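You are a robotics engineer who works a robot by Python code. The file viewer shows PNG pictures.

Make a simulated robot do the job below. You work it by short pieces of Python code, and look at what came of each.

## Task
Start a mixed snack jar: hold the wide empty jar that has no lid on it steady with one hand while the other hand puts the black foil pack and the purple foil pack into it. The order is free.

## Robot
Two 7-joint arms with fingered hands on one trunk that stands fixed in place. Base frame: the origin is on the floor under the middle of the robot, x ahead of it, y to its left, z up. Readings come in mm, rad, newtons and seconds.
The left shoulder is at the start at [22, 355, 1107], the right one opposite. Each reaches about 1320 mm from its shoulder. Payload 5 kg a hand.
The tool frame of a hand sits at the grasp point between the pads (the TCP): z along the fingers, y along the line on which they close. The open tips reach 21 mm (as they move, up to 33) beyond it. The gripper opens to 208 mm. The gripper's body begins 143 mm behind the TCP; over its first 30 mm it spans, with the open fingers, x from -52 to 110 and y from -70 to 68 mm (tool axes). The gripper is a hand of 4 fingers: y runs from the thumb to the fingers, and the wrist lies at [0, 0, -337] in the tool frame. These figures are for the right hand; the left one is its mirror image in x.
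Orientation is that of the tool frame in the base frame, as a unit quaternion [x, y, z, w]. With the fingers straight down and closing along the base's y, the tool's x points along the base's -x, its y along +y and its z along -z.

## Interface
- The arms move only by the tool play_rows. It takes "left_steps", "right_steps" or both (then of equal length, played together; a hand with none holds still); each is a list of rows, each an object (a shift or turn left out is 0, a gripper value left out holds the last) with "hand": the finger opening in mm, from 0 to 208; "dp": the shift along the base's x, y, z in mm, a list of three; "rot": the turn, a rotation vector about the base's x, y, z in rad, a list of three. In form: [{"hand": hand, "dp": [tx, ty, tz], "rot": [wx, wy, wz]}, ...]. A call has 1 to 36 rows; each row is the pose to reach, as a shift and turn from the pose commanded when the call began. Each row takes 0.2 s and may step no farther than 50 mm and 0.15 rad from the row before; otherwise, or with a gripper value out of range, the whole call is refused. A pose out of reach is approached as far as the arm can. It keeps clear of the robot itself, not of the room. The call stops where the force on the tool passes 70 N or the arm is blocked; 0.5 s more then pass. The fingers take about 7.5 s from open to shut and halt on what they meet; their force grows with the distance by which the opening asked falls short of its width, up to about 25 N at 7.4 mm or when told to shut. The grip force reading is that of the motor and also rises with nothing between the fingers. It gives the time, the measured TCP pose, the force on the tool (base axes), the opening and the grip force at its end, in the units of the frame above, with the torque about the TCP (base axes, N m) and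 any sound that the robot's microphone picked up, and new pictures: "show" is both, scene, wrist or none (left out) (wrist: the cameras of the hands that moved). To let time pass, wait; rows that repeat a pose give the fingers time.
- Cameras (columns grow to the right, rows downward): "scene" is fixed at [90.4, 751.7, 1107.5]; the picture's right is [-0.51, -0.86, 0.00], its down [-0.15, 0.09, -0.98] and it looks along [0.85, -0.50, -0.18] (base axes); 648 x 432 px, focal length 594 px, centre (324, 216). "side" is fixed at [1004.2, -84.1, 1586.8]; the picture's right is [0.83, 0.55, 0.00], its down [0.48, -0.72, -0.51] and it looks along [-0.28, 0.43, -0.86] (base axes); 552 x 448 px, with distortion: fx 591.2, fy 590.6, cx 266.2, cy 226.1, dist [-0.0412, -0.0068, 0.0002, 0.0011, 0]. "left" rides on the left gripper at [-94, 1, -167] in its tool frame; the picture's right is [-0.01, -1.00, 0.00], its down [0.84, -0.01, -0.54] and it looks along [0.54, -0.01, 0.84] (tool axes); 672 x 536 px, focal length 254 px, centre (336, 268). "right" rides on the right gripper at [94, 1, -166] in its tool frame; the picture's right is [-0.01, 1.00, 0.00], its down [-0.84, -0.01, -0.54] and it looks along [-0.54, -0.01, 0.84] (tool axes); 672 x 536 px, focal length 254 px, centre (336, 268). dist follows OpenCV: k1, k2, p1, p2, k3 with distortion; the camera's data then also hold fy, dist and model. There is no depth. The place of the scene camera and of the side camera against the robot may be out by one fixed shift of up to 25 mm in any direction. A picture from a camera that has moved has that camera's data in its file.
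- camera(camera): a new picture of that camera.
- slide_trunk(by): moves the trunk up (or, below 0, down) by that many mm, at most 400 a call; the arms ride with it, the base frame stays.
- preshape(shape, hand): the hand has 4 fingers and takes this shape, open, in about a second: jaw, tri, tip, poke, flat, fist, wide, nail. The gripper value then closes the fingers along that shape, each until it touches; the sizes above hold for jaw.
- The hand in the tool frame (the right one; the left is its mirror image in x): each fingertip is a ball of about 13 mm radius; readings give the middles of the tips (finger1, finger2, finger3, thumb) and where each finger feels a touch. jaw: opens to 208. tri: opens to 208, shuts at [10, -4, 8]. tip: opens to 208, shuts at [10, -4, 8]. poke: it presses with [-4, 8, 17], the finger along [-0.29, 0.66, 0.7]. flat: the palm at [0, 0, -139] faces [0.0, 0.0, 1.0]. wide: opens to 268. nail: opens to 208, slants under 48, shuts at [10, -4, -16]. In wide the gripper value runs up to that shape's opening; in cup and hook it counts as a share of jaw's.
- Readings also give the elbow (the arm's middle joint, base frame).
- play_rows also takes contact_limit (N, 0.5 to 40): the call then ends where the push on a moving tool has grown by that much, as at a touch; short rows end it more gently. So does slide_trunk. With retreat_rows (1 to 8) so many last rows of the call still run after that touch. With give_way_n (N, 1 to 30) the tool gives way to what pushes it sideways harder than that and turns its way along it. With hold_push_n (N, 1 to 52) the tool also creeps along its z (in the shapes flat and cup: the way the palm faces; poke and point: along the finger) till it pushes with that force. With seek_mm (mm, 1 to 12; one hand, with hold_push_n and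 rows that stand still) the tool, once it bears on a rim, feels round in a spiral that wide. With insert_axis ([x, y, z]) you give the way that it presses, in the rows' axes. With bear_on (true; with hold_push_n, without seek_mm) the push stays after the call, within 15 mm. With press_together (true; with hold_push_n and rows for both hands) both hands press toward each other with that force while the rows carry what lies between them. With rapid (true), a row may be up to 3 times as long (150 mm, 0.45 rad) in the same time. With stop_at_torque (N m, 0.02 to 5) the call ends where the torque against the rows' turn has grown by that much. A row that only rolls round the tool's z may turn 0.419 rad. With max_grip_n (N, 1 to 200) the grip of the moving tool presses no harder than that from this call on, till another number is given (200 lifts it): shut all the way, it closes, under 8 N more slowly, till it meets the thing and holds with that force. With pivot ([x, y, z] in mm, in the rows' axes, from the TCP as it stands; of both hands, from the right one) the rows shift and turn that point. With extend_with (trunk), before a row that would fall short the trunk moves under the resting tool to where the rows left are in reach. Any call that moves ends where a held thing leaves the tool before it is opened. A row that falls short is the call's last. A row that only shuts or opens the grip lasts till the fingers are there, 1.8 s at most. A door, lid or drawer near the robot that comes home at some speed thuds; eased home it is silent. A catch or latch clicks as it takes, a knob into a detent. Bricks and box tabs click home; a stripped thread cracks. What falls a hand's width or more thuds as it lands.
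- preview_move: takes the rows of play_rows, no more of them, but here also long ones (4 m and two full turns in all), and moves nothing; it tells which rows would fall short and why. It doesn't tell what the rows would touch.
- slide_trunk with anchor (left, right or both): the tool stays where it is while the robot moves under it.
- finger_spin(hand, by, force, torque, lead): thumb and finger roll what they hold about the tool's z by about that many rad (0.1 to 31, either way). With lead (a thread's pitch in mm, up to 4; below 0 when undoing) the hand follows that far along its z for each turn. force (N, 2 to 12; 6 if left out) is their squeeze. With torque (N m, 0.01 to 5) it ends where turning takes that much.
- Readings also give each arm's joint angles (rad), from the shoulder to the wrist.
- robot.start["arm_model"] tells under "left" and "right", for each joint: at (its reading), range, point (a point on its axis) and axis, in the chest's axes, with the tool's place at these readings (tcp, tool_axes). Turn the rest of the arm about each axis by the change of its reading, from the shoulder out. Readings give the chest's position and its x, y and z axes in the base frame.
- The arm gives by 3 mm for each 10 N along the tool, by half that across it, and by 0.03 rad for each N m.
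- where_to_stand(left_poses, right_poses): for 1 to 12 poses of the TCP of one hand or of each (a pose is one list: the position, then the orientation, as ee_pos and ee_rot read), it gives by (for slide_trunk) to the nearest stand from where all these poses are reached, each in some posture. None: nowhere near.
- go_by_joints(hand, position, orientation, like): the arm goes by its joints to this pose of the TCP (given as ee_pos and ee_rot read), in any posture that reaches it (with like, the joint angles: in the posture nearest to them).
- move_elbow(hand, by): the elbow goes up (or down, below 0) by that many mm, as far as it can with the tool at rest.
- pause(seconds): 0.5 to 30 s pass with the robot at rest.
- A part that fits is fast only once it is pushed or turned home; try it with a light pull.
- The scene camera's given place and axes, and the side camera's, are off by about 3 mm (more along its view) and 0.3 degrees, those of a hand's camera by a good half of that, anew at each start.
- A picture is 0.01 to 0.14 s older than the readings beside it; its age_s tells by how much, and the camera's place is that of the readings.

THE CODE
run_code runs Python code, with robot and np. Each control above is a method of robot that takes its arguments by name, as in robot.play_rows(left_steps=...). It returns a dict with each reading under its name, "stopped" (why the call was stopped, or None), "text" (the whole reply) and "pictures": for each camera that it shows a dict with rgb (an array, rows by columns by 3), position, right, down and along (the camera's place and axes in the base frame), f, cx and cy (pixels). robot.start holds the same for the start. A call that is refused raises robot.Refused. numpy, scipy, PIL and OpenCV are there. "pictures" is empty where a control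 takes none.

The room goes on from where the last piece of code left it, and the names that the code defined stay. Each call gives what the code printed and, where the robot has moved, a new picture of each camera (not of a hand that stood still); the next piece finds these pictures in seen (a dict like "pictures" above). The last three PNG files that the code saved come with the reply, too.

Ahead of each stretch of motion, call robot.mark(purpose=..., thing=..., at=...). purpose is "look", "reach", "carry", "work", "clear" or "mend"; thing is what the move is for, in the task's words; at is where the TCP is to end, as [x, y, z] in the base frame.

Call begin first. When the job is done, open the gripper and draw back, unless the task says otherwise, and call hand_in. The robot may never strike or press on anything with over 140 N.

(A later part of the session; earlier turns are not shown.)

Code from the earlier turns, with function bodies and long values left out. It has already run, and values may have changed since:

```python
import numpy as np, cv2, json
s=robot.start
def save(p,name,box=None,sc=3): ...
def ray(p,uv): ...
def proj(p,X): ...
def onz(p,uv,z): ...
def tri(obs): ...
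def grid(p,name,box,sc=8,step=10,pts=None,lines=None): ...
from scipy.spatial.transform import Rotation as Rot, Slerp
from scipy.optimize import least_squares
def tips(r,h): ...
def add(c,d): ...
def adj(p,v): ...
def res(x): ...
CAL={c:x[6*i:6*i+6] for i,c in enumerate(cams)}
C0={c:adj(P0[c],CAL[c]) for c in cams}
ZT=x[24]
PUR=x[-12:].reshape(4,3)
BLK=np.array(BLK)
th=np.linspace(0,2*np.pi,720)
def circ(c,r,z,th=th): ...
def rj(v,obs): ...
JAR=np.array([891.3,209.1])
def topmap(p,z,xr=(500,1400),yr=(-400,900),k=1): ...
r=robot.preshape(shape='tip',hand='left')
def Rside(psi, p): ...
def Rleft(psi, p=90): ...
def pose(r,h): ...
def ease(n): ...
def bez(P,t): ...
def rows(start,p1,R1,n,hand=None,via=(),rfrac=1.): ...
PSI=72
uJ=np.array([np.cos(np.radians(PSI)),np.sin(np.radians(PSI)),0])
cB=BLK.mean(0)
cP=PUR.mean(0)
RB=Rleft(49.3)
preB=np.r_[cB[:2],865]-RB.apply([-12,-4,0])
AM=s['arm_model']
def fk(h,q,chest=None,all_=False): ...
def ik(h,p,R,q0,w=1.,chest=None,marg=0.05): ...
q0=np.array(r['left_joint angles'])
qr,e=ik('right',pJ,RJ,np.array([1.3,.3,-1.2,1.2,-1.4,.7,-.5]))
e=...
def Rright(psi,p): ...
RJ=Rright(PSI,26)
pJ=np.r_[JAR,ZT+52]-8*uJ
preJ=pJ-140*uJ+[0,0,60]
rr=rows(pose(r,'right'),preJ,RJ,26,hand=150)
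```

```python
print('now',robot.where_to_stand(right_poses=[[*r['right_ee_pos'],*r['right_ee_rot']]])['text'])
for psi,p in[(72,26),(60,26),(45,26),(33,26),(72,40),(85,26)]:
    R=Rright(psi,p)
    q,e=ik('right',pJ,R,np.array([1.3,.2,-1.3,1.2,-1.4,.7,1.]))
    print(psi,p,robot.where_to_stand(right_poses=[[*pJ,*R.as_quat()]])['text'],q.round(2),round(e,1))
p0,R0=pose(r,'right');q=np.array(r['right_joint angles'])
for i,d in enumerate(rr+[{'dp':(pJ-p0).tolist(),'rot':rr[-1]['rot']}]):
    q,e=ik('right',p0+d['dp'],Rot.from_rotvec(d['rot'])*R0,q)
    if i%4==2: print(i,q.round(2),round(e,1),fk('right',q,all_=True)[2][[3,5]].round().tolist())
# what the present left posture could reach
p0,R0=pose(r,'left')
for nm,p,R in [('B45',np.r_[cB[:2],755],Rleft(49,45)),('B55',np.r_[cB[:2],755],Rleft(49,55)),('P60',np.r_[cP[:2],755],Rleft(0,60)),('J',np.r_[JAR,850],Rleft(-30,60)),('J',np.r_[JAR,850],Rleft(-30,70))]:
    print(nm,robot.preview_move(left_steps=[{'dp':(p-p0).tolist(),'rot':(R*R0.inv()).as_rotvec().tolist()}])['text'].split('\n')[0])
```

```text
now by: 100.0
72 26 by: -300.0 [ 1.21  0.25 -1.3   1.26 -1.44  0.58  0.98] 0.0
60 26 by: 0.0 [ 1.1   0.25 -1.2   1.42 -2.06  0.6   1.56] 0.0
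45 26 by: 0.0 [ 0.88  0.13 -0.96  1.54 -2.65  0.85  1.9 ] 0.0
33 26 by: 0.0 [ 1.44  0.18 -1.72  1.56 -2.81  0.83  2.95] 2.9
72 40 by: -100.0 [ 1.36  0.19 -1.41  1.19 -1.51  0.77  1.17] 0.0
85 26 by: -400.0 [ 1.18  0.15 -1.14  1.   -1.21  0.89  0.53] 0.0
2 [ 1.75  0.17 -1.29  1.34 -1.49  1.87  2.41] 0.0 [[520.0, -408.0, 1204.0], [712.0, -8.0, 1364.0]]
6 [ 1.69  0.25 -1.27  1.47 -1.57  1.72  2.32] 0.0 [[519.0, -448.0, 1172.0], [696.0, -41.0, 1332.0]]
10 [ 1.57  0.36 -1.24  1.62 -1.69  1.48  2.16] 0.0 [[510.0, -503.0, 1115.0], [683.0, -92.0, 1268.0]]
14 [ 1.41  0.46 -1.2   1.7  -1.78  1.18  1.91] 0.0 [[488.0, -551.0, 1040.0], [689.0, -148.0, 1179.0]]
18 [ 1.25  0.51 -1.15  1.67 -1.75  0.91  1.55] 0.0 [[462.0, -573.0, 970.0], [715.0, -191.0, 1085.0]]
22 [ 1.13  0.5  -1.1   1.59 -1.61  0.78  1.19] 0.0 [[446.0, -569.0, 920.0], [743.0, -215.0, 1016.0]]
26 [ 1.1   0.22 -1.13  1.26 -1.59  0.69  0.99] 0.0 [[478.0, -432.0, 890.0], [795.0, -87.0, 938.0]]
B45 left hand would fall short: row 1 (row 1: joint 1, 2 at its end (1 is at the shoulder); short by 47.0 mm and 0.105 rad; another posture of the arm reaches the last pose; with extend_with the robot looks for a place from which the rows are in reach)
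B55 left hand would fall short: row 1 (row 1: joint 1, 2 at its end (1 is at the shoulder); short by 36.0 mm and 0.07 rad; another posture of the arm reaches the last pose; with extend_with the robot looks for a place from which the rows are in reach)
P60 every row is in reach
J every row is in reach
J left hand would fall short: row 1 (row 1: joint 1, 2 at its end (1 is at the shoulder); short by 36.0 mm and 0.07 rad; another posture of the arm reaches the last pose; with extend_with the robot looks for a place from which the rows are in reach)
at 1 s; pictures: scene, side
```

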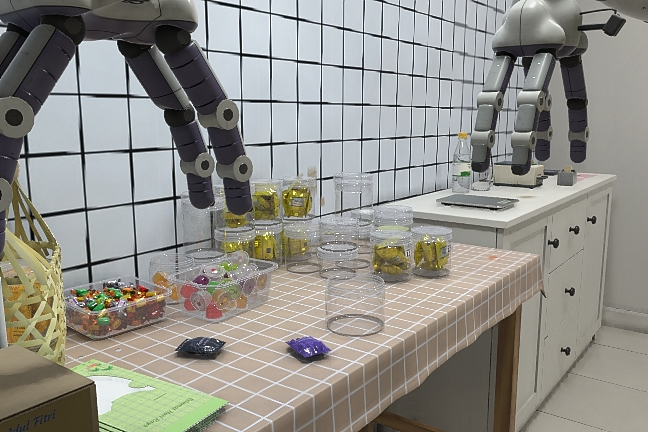

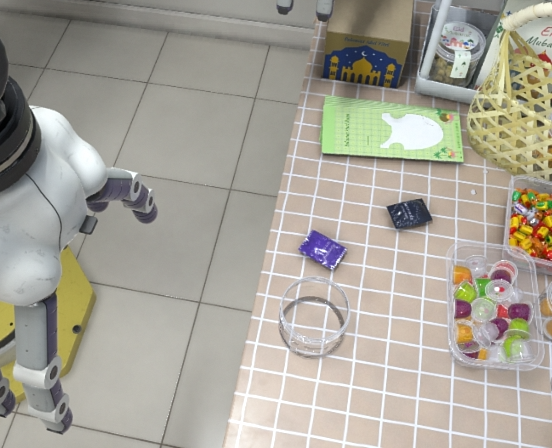

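```python
tgt=np.array([760,470,1015.])
q1,e=ik('left',tgt,RB,np.array([1.9,.85,-1.6,1.45,-1.4,1.8,-.1]));print(q1,e)
robot.mark(purpose="reach",thing="black foil pack",at=[913,463,762])
try:
    r=robot.go_by_joints(hand='left',position=tgt.tolist(),orientation=RB.as_quat().tolist(),like=q1.tolist())
    print(r['text'])
except robot.Refused as ex: print('refused',ex)
```

```text
[ 1.912  0.831 -1.592  1.436 -1.374  1.824 -0.082] 0.00018764701971915528
time_s: 11.4
left_ee_pos: [758.6, 469.2, 1014.9]
left_ee_rot: [-0.416, 0.909, -0.002, 0.0]
left_contact_force: [0.4, -0.7, 0.0]
left_ft_torque: [0.03, 0.0, 0.0]
left_finger_gap: 207.9
left_finger_force: 0.1
left_shape: tip
left_fingertips: [[-29.5, 117.3, 8.4], [29.1, 116.5, 7.8], [29.2, -117.2, 8.1], [-29.0, -116.5, 8.6]]
left_joint angles: [1.883, 0.833, -1.545, 1.438, -1.393, 1.845, -0.08]
left_elbow: [374.0, 707.1, 1221.2]
right_ee_pos: [717.0, -0.6, 1034.3]
right_ee_rot: [-0.164, 0.986, 0.0, -0.001]
right_contact_force: [0.1, -0.1, -0.6]
right_ft_torque: [0.02, 0.04, -0.02]
right_finger_gap: 207.9
right_finger_force: 0.1
right_shape: jaw
right_fingertips: [[29.7, 116.0, 9.3], [-28.9, 115.6, 8.5], [-29.4, -116.1, 8.5], [28.9, -116.8, 8.2]]
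right_joint angles: [1.765, 0.152, -1.295, 1.302, -1.466, 1.911, 2.435]
right_elbow: [518.7, -398.0, 1213.6]
trunk travel left (down, up): [-484.0, 137.0]
chest position: [1.8, 0.6, 1105.3]
chest axes: [[1.0, 0.0, -0.0067], [0.0, 1.0, 0.0001], [0.0067, -0.0001, 1.0]]
at 11 s; pictures: scene, left, side
```

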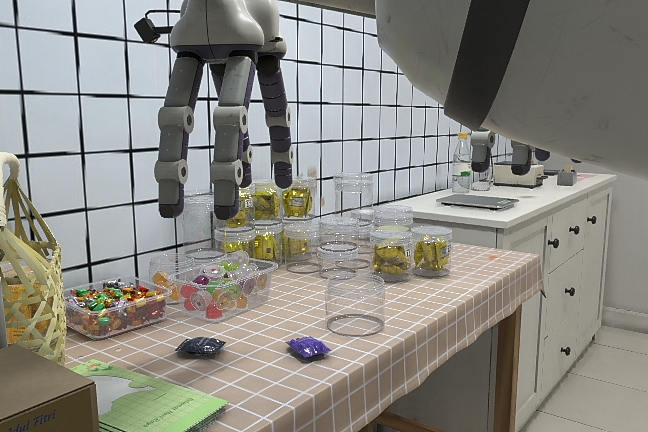

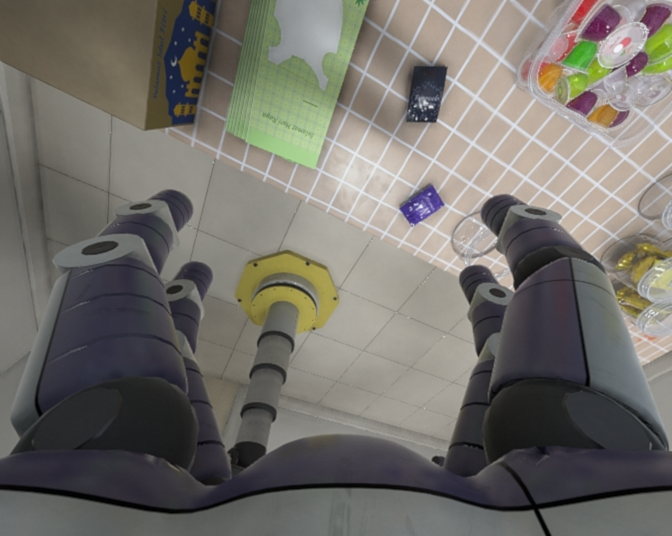

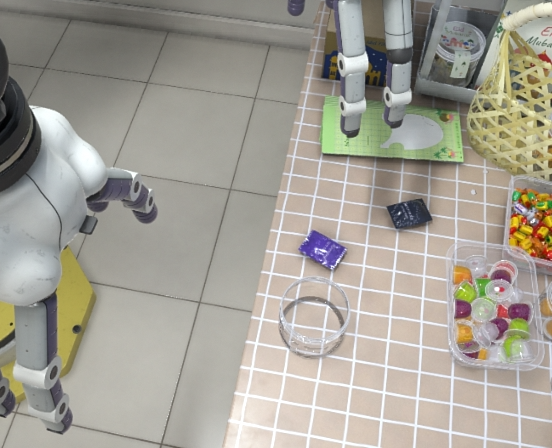

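```python
rr=rows(pose(r,'right'),preJ,RJ,26,hand=140)
ll=rows(pose(r,'left'),preB,RB,26,hand=66,via=[np.r_[preB[:2]+[-30,0],970]])
pv=robot.preview_move(left_steps=ll,right_steps=rr)['text'];print(pv)
assert 'every row is in reach' in pv
robot.mark(purpose="reach",thing="wide empty jar without a lid",at=pJ.round().tolist())
r=robot.play_rows(left_steps=ll,right_steps=rr)
print(r['text'])
```

```text
every row is in reach
left fingertips at the last pose, as now bent (base frame): [[844.0, 561.0, 858.0], [806.0, 517.0, 857.0], [984.0, 365.0, 857.0], [1022.0, 409.0, 857.0]]
right fingertips at the last pose, as now bent (base frame): [[734.0, 101.0, 820.0], [742.0, 125.0, 872.0], [963.0, 53.0, 872.0], [956.0, 28.0, 820.0]]
time_s: 17.1
left_ee_pos: [914.1, 463.8, 864.9]
left_ee_rot: [-0.416, 0.909, 0.001, -0.001]
left_contact_force: [-0.1, -0.4, -0.8]
left_ft_torque: [0.0, -0.02, 0.01]
left_finger_gap: 64.8
left_finger_force: 0.0
left_shape: tip
left_fingertips: [[-29.4, 45.0, 9.1], [29.2, 45.2, 8.6], [28.4, -45.6, 9.5], [-28.8, -45.8, 8.1]]
left_joint angles: [1.7, 0.576, -1.607, 0.955, -1.504, 1.658, -0.332]
left_elbow: [469.2, 602.3, 1160.2]
right_ee_pos: [845.3, 68.9, 849.9]
right_ee_rot: [-0.498, 0.686, 0.313, 0.428]
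right_contact_force: [-0.4, -0.7, 0.5]
right_ft_torque: [0.02, 0.0, 0.03]
right_finger_gap: 136.4
right_finger_force: 0.0
right_shape: jaw
right_fingertips: [[28.6, 83.3, 7.7], [-29.0, 83.3, 8.6], [-28.3, -83.9, 8.5], [29.1, -82.8, 9.3]]
right_joint angles: [1.148, 0.506, -1.155, 1.553, -1.494, 0.703, 1.066]
right_elbow: [446.9, -574.2, 927.6]
left joints allow a turn about the tool's z of: [2.618, -3.316]
right joints allow a turn about the tool's z of: [1.92, -4.014]
trunk travel left (down, up): [-484.0, 137.0]
chest position: [1.9, 0.8, 1105.6]
chest axes: [[1.0, 0.0, -0.0067], [0.0, 1.0, -0.0001], [0.0067, 0.0001, 1.0]]
at 17 s; pictures: scene, right, left, side
```

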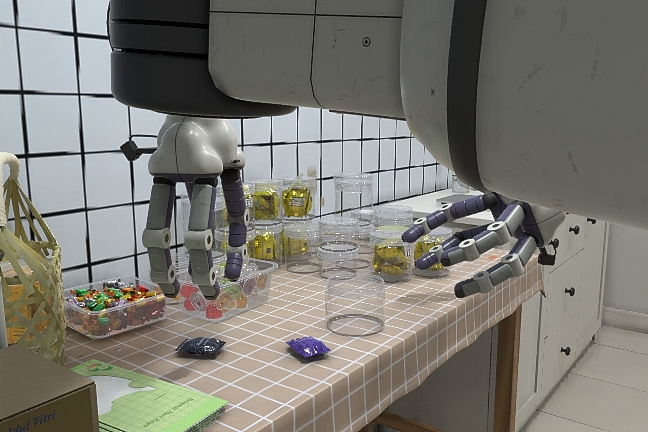

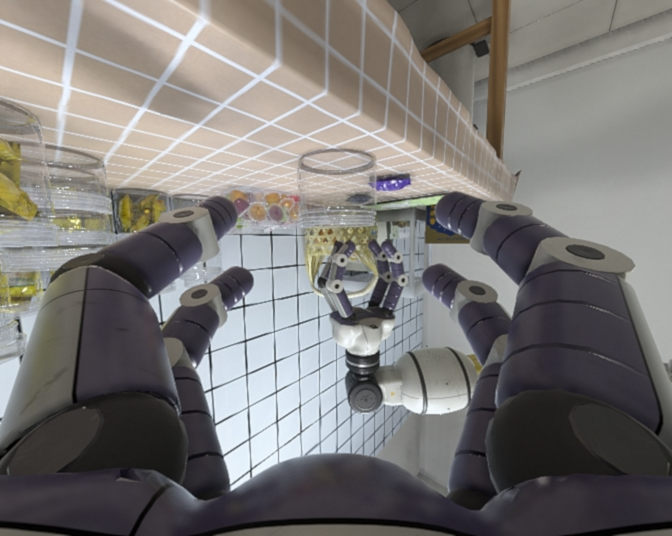

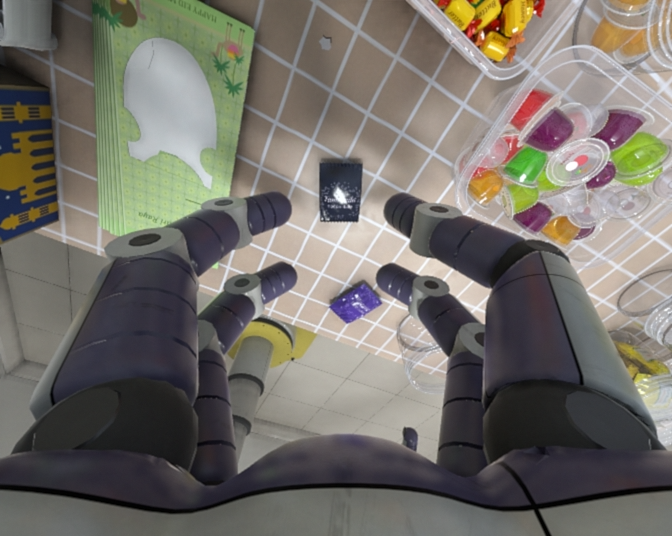

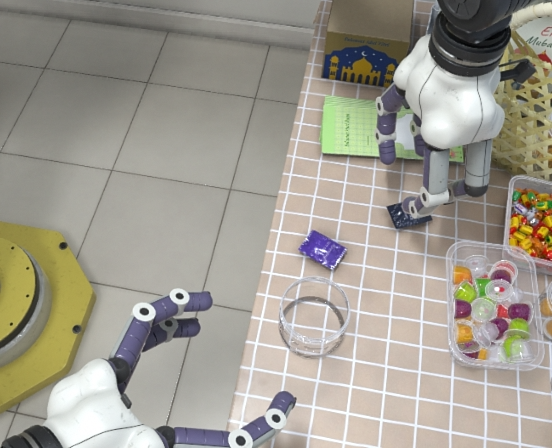

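```python
def cal(seen): return {c:adj(p,CAL[c]) if c in('scene','side') else p for c,p in seen.items()}
S1=cal(seen);r1=r
pts=np.r_[circ(JAR,49.2,743,th[::20]),circ(JAR,51,803,th[::20]),circ(JAR,48.5,820,th[::20])]
grid(S1['right'],'a.png',(280,135,430,345),6,pts=pts)
grid(S1['left'],'b.png',(260,140,430,335),6,pts=np.r_[BLK,PUR,tips(r,'left')])
grid(S1['right'],'c.png',(280,135,430,255),9)
```

```text
at 17 s; pictures: a.png, b.png, c.png
```

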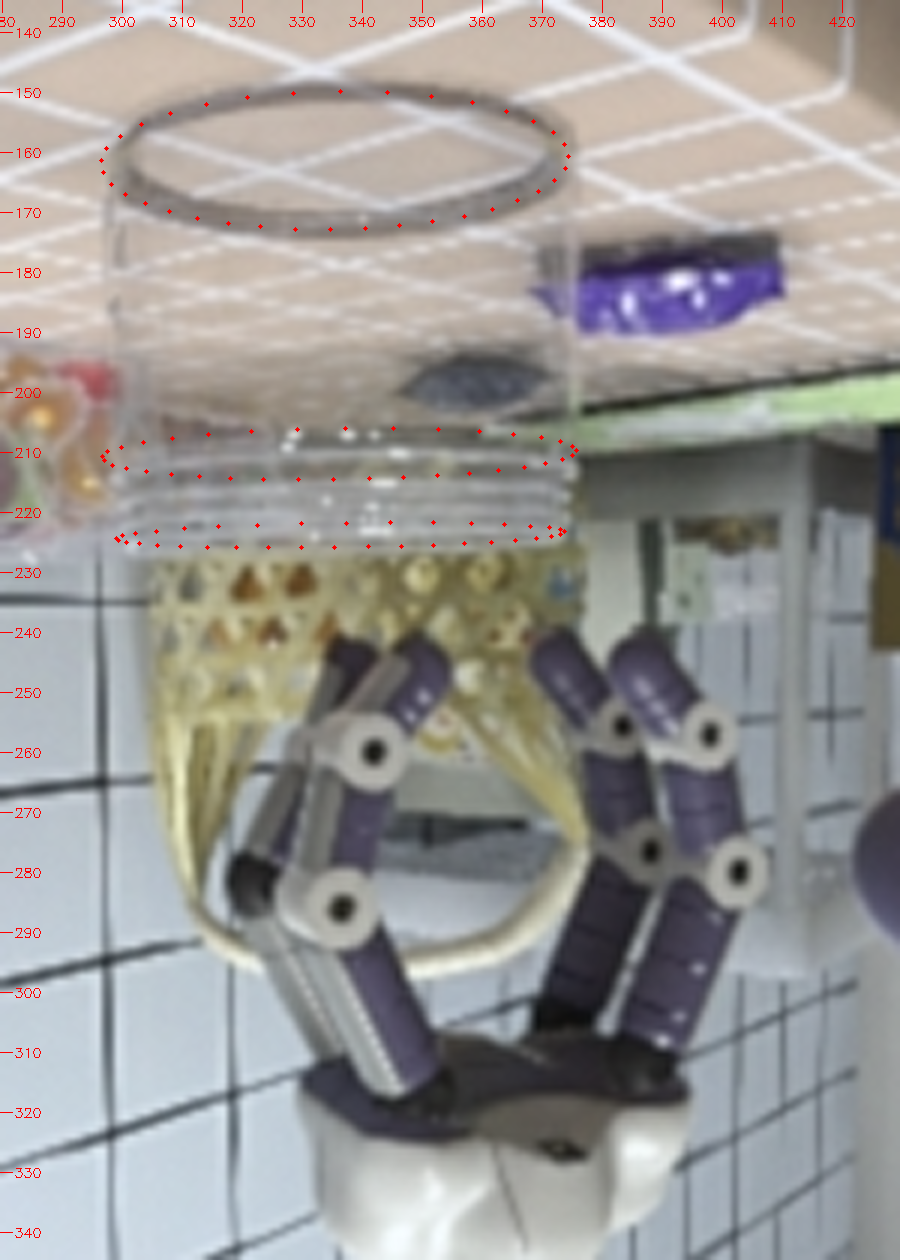

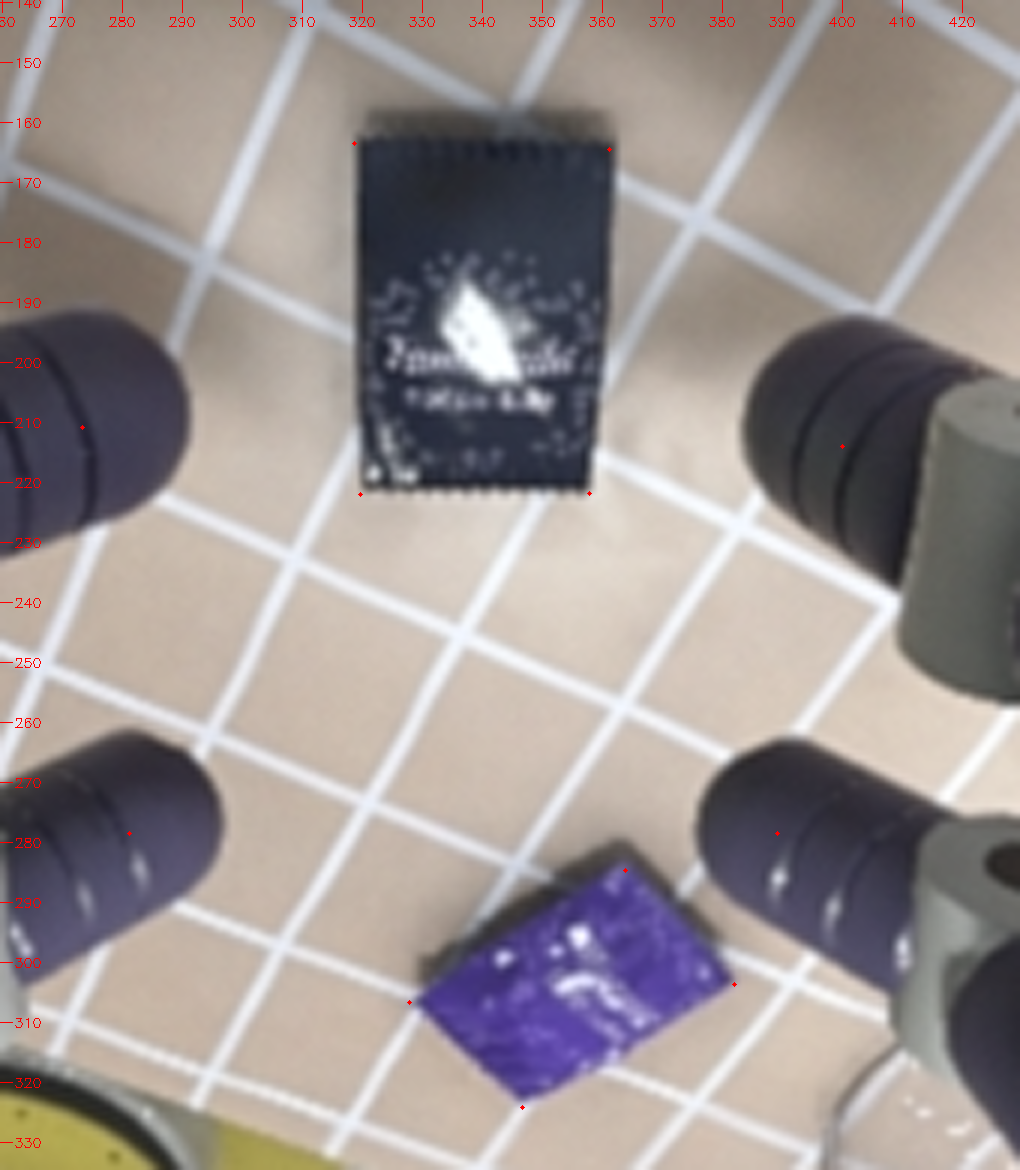

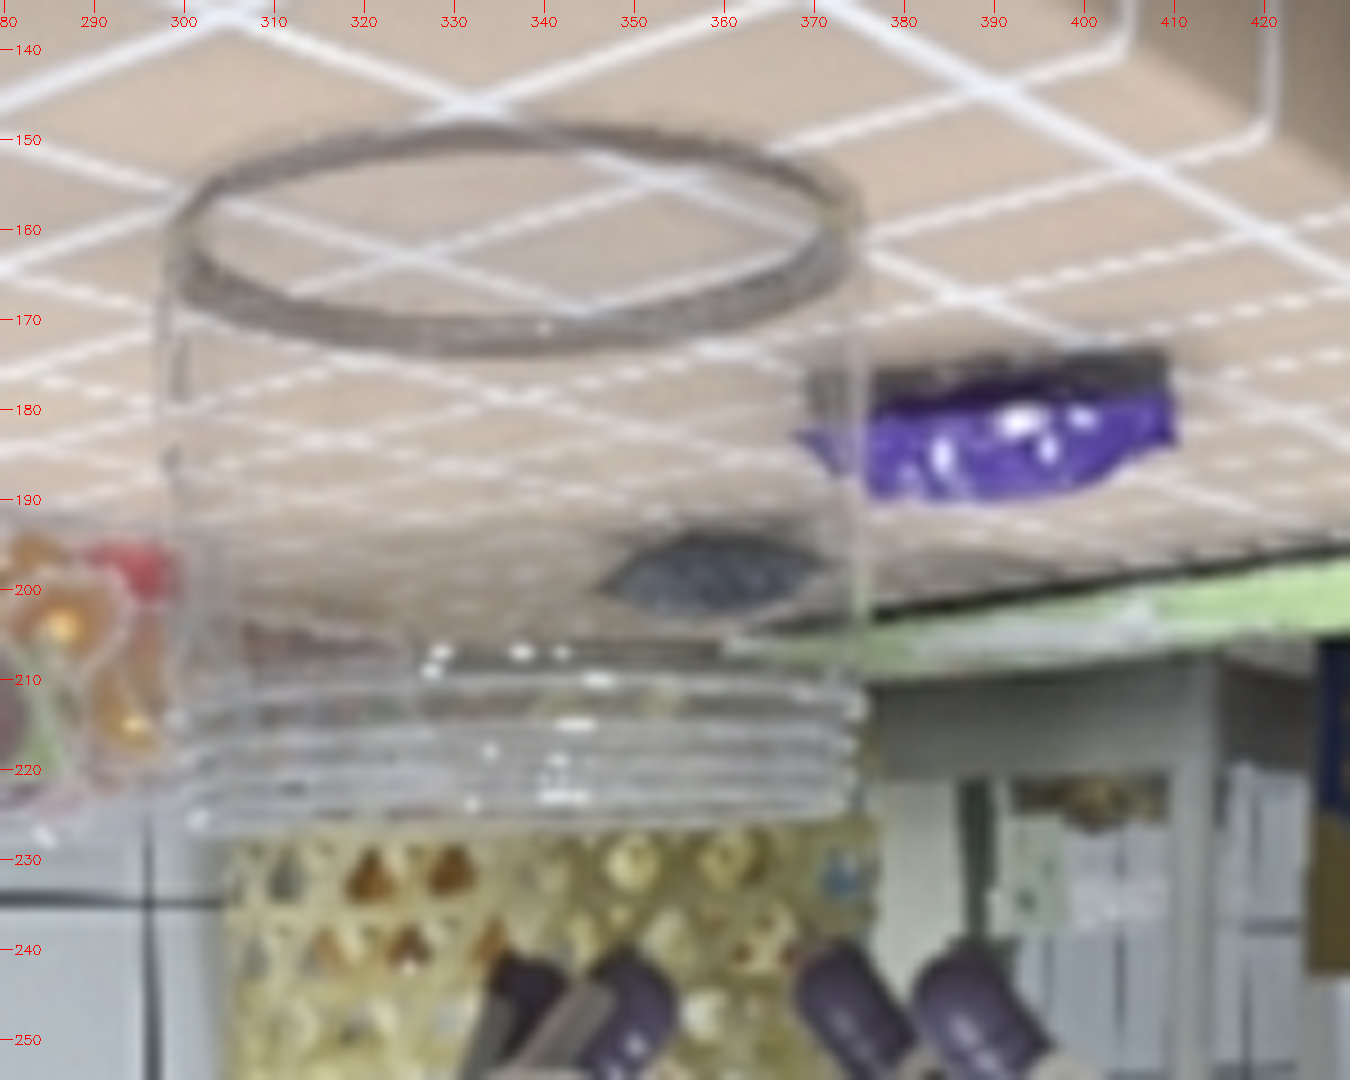

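```python
JAR=np.array([890.8,209.3])
pJ=np.r_[JAR,ZT+48]-7*uJ
st=pose(r,'right')
rr=rows(st,pJ,RJ,14,hand=122,via=[pJ-50*uJ+[0,0,8]])
rr+= [dict(rr[-1],hand=86.)]
robot.mark(purpose="reach",thing="wide empty jar without a lid",at=pJ.round().tolist())
r=robot.play_rows(right_steps=rr,max_grip_n=10)
def brief(r,hs=('left','right')):
    print('stopped',r['stopped'])
    for l in r['text'].split('\n'):
        if any(k in l for k in('chest','trunk','joints allow')): continue
        if any(l.startswith(h+'_') for h in('left','right') if h not in hs): continue
        print(l)
brief(r,('right',));print(tips(r,'right'),np.linalg.norm(tips(r,'right')[:,:2]-JAR,axis=1))
```

```text
stopped None
time_s: 21.3
right_ee_pos: [889.0, 204.2, 786.5]
right_ee_rot: [-0.499, 0.685, 0.311, 0.43]
right_contact_force: [-0.5, -0.5, -0.9]
right_ft_torque: [0.01, -0.03, 0.01]
right_finger_gap: 90.3
right_finger_force: 10.0
right_shape: jaw
right_fingertips: [[28.4, 58.1, 8.0], [-29.1, 57.5, 8.0], [-28.7, -56.9, 8.4], [29.2, -58.1, 7.7]]
right_touch: [[28.0, 48.5, 10.0], [-28.6, 47.9, 5.4], [-27.9, -47.2, 5.9], [28.9, -47.0, 10.4]]
right_joint angles: [1.14, 0.232, -1.201, 1.255, -1.536, 0.639, 0.984]
right_elbow: [484.5, -438.1, 905.3]
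[[832.213 217.143 757.279]
 [840.377 240.891 809.009]
 [949.257 205.78  808.826]
 [942.557 180.711 757.047]] [59.11  59.502 58.563 59.128]
at 21 s; pictures: scene, right, side
```

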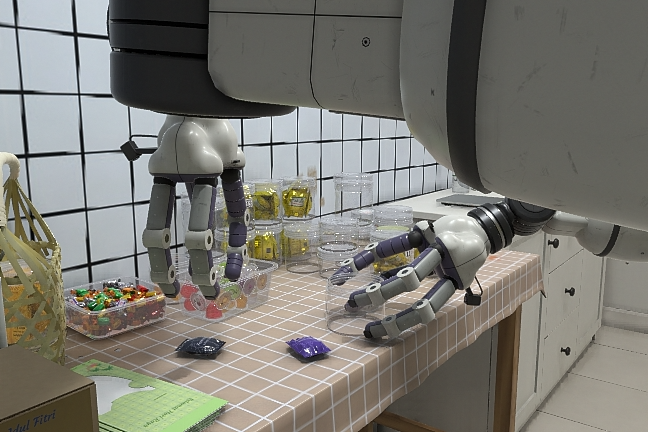

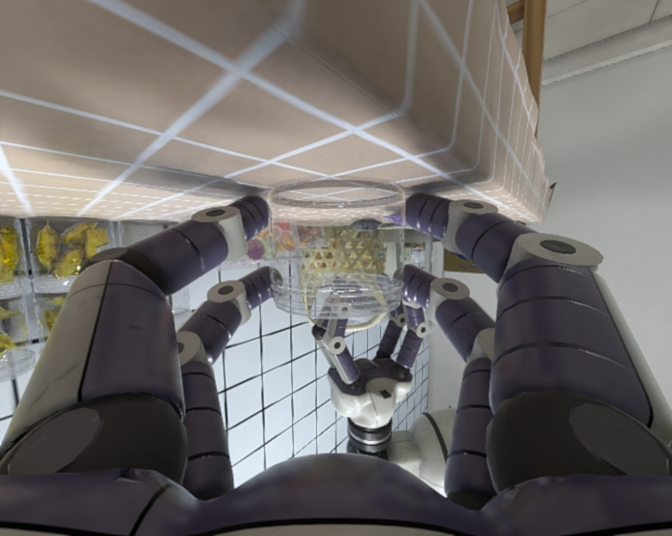

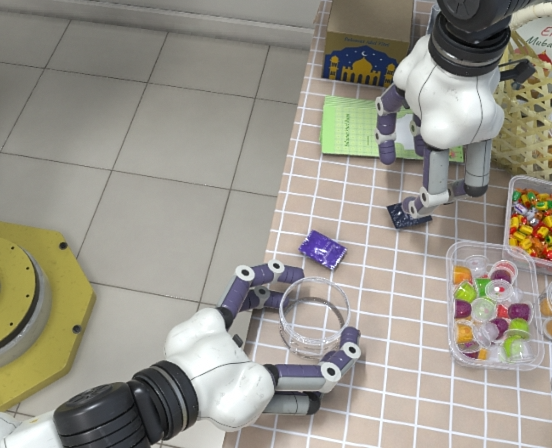

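```python
rJ=r
B2=np.array([onz(S1['left'],uv,748.7) for uv in[(319.8,221.3),(319.5,162.7),(362.3,163.2),(358.5,221.3)]]);print(B2,B2.mean(0),cB)
cB2=.6*B2.mean(0)+.4*cB
gB=np.r_[cB2[:2],764]-RB.apply([-38.5,-.4,0]);print(gB)
robot.mark(purpose="reach",thing="black foil pack",at=[round(gB[0]),round(gB[1]),760])
st=pose(r,'left')
r=robot.play_rows(left_steps=rows(st,gB,RB,11,hand=57,via=[gB+[0,0,50]]))
brief(r,('left',))
f0=np.array(r['left_contact_force'])
if r['stopped'] is None and abs(f0[2])<2:
    e=gB-pose(r,'left')[0]
    r=robot.play_rows(left_steps=[{'dp':[e[0],e[1],-1.0*i]} for i in range(1,8)],contact_limit=2.5)
    brief(r,('left',))
print(tips(r,'left'))
```

```text
[[885.84  459.407 748.7  ]
 [928.949 507.936 748.7  ]
 [962.878 478.914 748.7  ]
 [920.866 430.121 748.7  ]] [924.634 469.095 748.7  ] [923.469 469.016 748.682]
[898.759 440.136 764.   ]
stopped None
time_s: 24.2
left_ee_pos: [900.1, 439.2, 764.3]
left_ee_rot: [-0.42, 0.907, 0.0, -0.001]
left_contact_force: [-0.1, 0.3, 0.6]
left_ft_torque: [-0.03, -0.03, -0.01]
left_finger_gap: 56.3
left_finger_force: 0.1
left_shape: tip
left_fingertips: [[-28.5, 41.0, 9.5], [29.0, 40.1, 9.2], [29.0, -41.1, 8.7], [-28.6, -41.6, 7.7]]
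left_joint angles: [1.595, 0.606, -1.62, 1.066, -1.538, 1.546, -0.243]
left_elbow: [461.2, 616.2, 1110.6]
stopped stopped in row 3 (left hand): the force on the tool changed by as much as was asked; the commanded pose now lies on the row's line, as far along as the tool got
time_s: 25.3
left_ee_pos: [896.6, 440.5, 763.7]
left_ee_rot: [-0.42, 0.907, 0.0, -0.001]
left_contact_force: [-0.1, -0.7, 1.2]
left_ft_torque: [-0.04, 0.0, -0.05]
left_finger_gap: 56.8
left_finger_force: 0.1
left_shape: tip
left_fingertips: [[-28.8, 40.5, 8.4], [29.9, 41.0, 7.2], [28.6, -40.9, 7.5], [-28.6, -41.6, 7.7]]
left_touch: [-, -, [28.4, -39.8, 24.2], -]
left_joint angles: [1.595, 0.609, -1.62, 1.073, -1.539, 1.546, -0.241]
left_elbow: [460.3, 616.6, 1111.6]
stopped in row 3 (left hand): the force on the tool changed by as much as was asked; the commanded pose now lies on the row's line, as far along as the tool got
[[884.329 488.654 755.282]
 [845.979 444.214 756.589]
 [909.277 392.226 756.218]
 [946.811 435.394 755.913]]
at 25 s; pictures: scene, left, side
```

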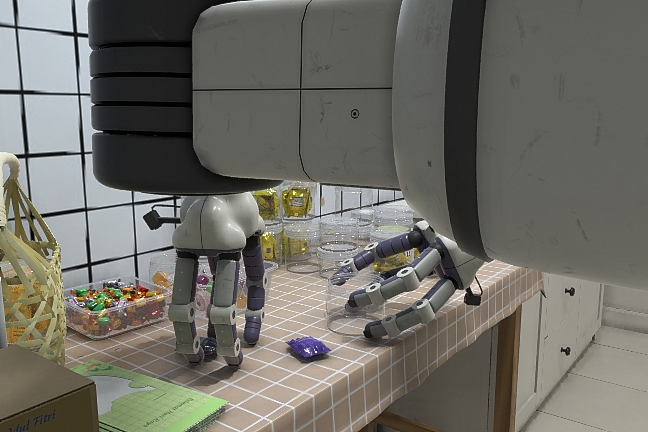

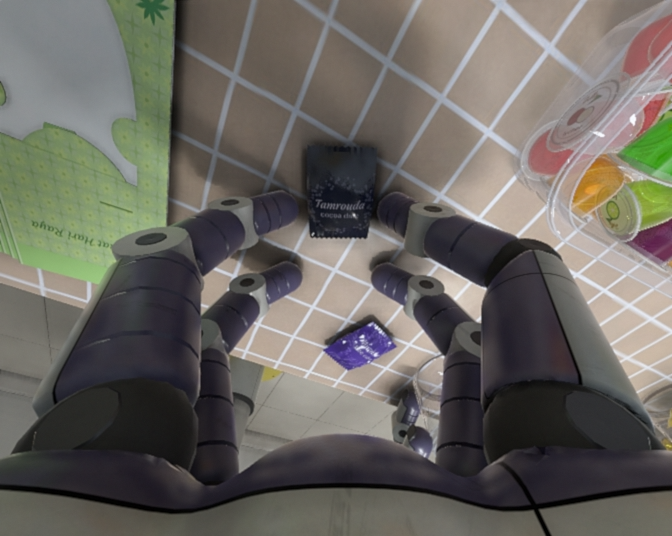

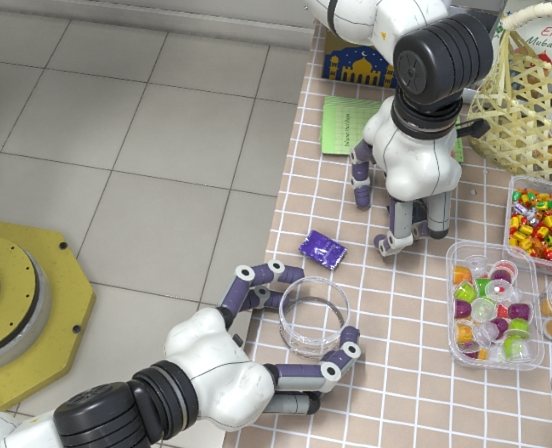

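```python
r=robot.play_rows(left_steps=[{'hand':32.},{'hand':32.}],max_grip_n=6)
brief(r,('left',))
if 35<r['left_finger_gap']<50 and r['left_finger_force']>3:
    robot.mark(purpose="carry",thing="black foil pack",at=[895,190,860])
    r=robot.play_rows(left_steps=[{'dp':[0,0,z]} for z in(3,9,17,27,38,48,55)])
    brief(r,('left',))
```

```text
stopped None
time_s: 26.6
left_ee_pos: [896.6, 440.5, 763.6]
left_ee_rot: [-0.42, 0.907, 0.0, -0.001]
left_contact_force: [-0.1, 0.5, 0.4]
left_mean force: [0.01, 0.15, 0.13]
left_ft_torque: [-0.03, 0.0, -0.01]
left_finger_gap: 29.8
left_finger_force: 3.1
left_shape: tip
left_fingertips: [[-29.2, 23.2, 6.3], [28.8, 21.6, 5.7], [28.3, -22.3, 5.8], [-28.8, -24.9, 7.0]]
left_joint angles: [1.595, 0.609, -1.62, 1.072, -1.539, 1.546, -0.241]
left_elbow: [460.3, 616.6, 1111.6]
at 27 s; pictures: scene, left, side
```

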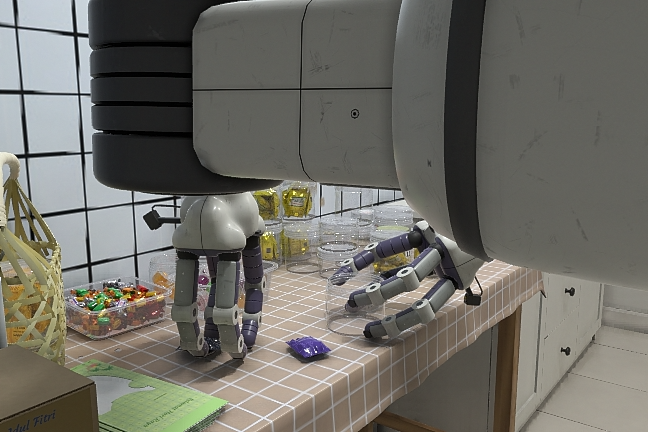

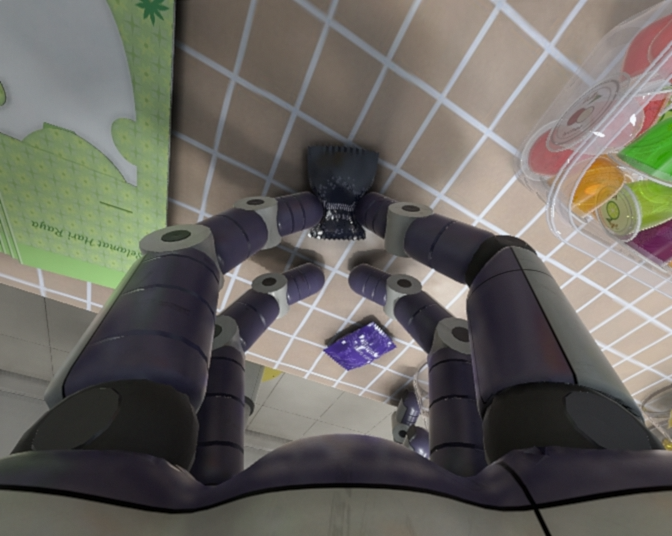

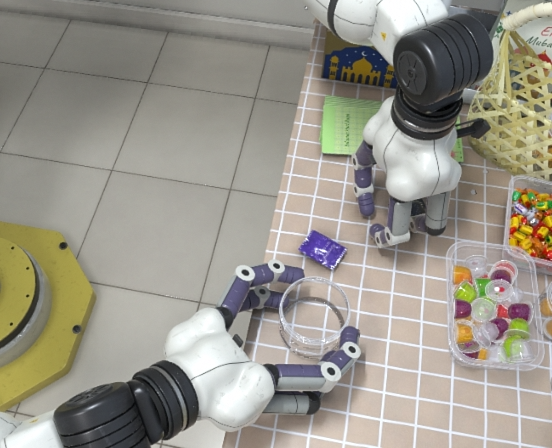

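```python
S=cal(seen)
grid(S['left'],'a.png',(270,125,410,300),7,pts=tips(r,'left'))
grid(S['scene'],'b.png',(165,295,275,375),10)
```

```text
at 27 s; pictures: a.png, b.png
```

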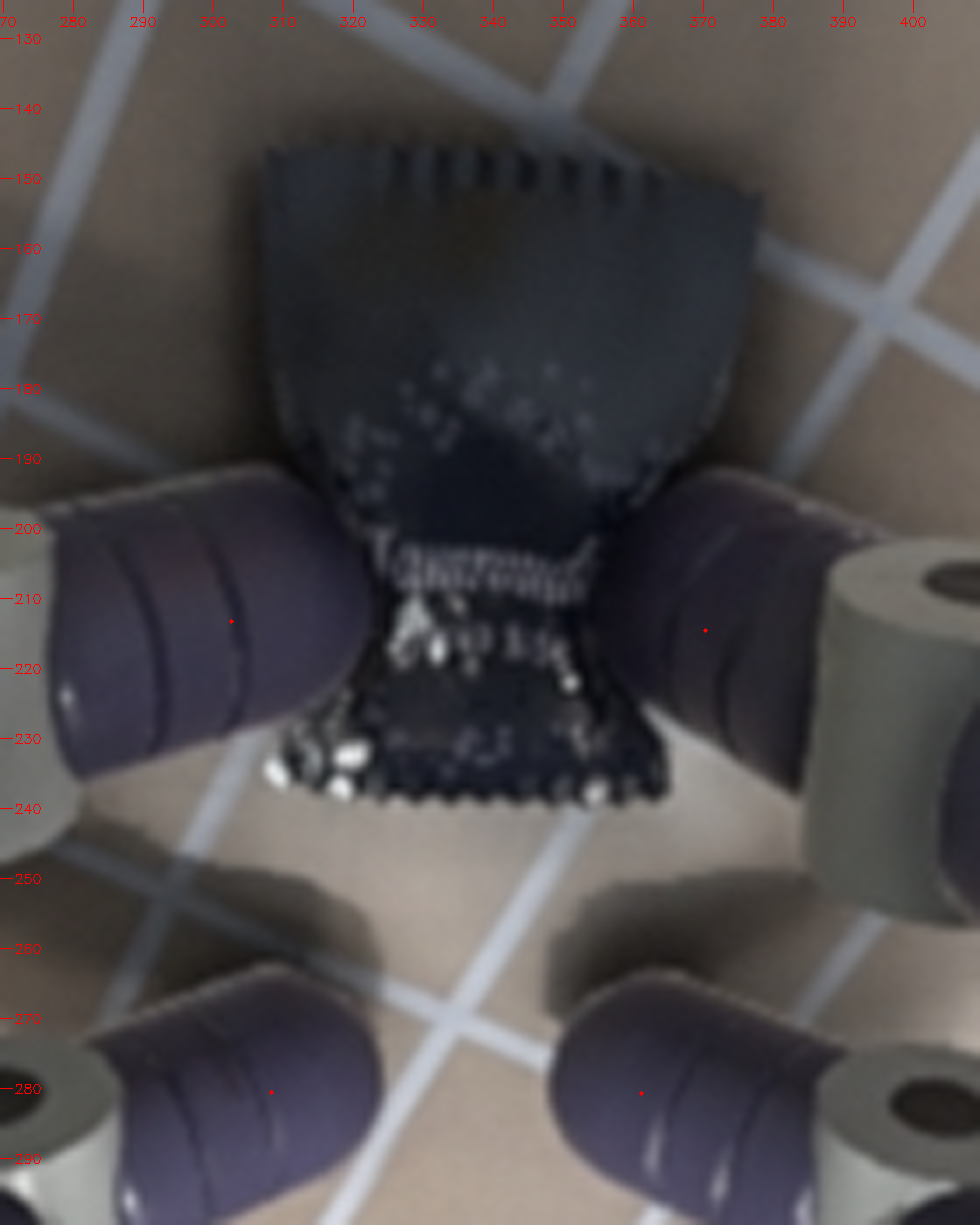

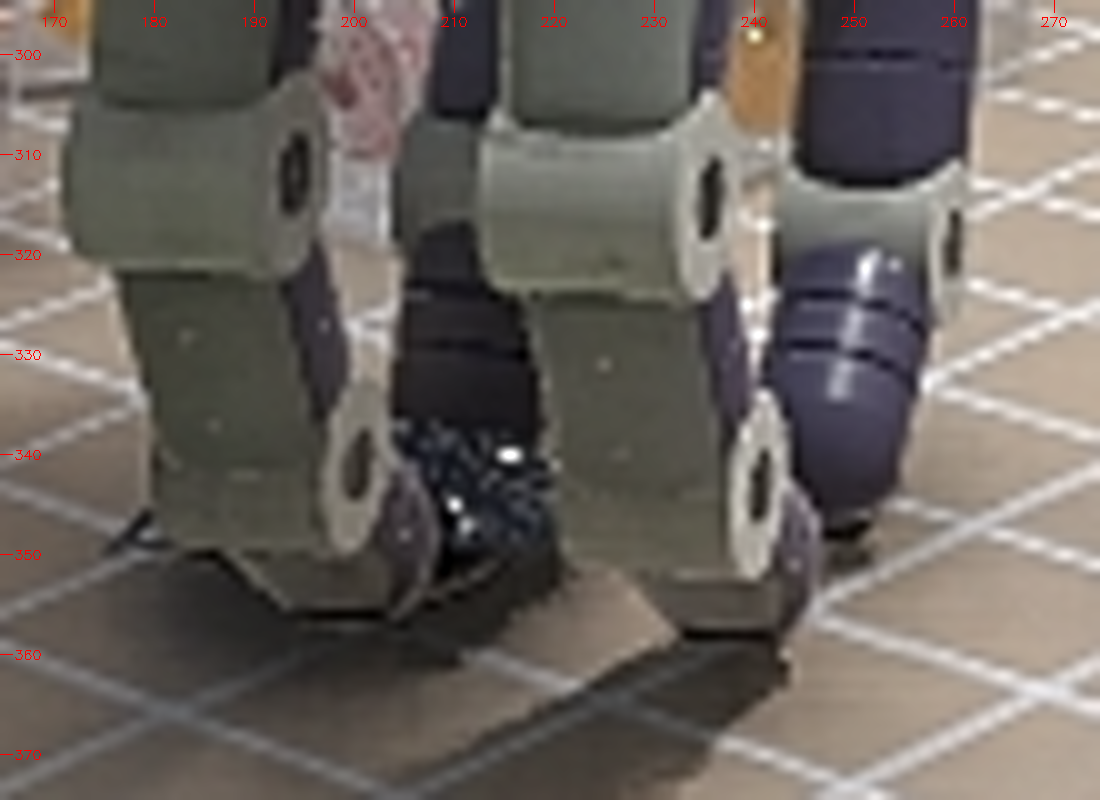

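```python
robot.mark(purpose="carry",thing="black foil pack",at=[895,190,860])
r=robot.play_rows(left_steps=[{'dp':[0,0,z]} for z in(3,9,17,27,39,52,63,70)])
brief(r,('left',))
```

```text
stopped None
time_s: 28.8
left_ee_pos: [897.3, 441.3, 833.3]
left_ee_rot: [-0.42, 0.907, 0.0, -0.001]
left_contact_force: [-1.0, -0.1, -0.2]
left_ft_torque: [-0.01, 0.01, -0.01]
left_finger_gap: 27.2
left_finger_force: 0.6
left_shape: tip
left_fingertips: [[-29.3, 24.8, 7.9], [29.0, 24.8, 7.5], [29.0, -25.0, 8.7], [-28.5, -25.9, 7.8]]
left_joint angles: [1.663, 0.606, -1.597, 1.063, -1.52, 1.627, -0.244]
left_elbow: [458.9, 615.4, 1143.7]
at 29 s; pictures: scene, left, side
```

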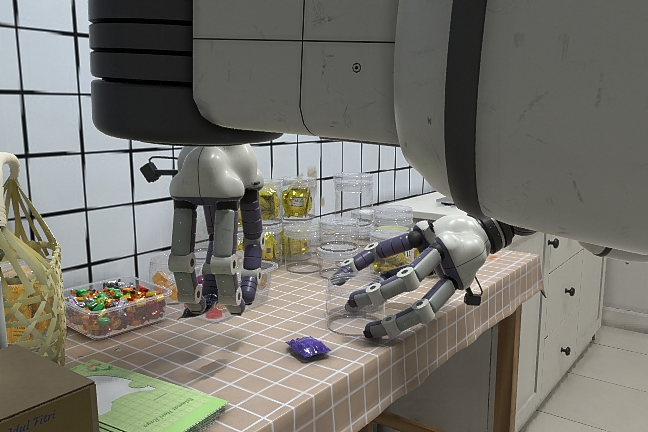

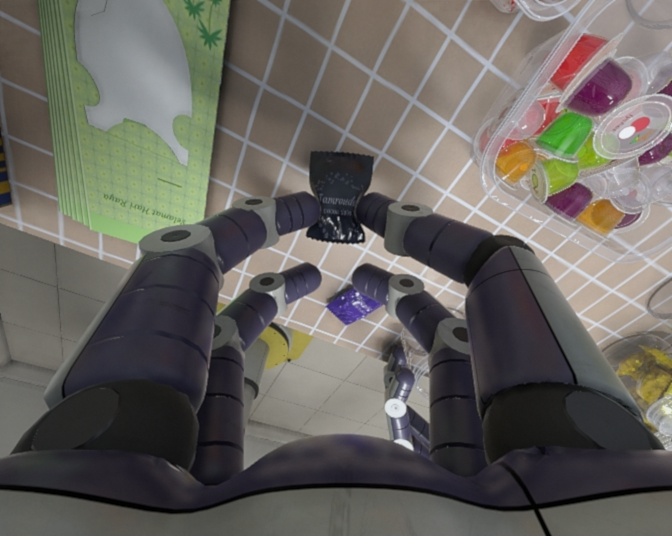

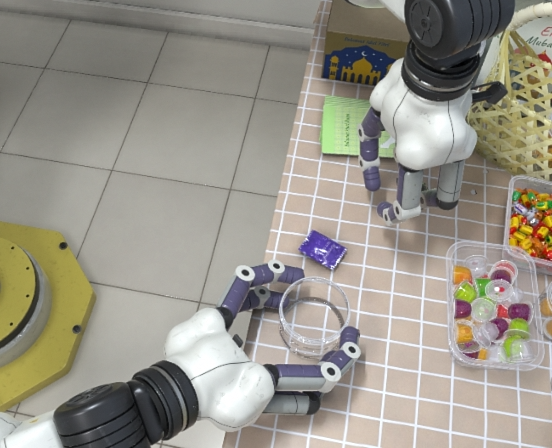

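```python
S=cal(seen);S2=S;r2=r
pL,RL=pose(r,'left')
grid(S['left'],'a.png',(200,125,480,340),5,pts=tips(r,'left'))
grid(S['scene'],'b.png',(130,140,285,335),6,pts=tips(r,'left'))
def totool(X,r=None,h='left'):
    p,R=pose(r,h);return R.inv().apply(np.array(X)-p)
def ontoolx(p,uv,xv,r,h):
    o,d=ray(p,uv);P,R=pose(r,h);o=R.inv().apply(o-P);d=R.inv().apply(d);return o+d*(xv-o[0])/d[0]
for uv,xv in[((253,202),-44),((411,209),-44),((175,236),-44),((267,282),14),((408,284),14),((458,337),14)]:
    print(uv,ontoolx(S['left'],uv,xv,r,'left'))
```

```text
(253, 202) [-44.     48.991 -19.957]
(411, 209) [-44.    -42.895 -28.207]
(175, 236) [-44.     70.084 -67.018]
(267, 282) [ 14.     48.195 -20.573]
(408, 284) [ 14.    -52.656 -20.964]
(458, 337) [ 14.    -68.685 -70.133]
at 29 s; pictures: a.png, b.png
```

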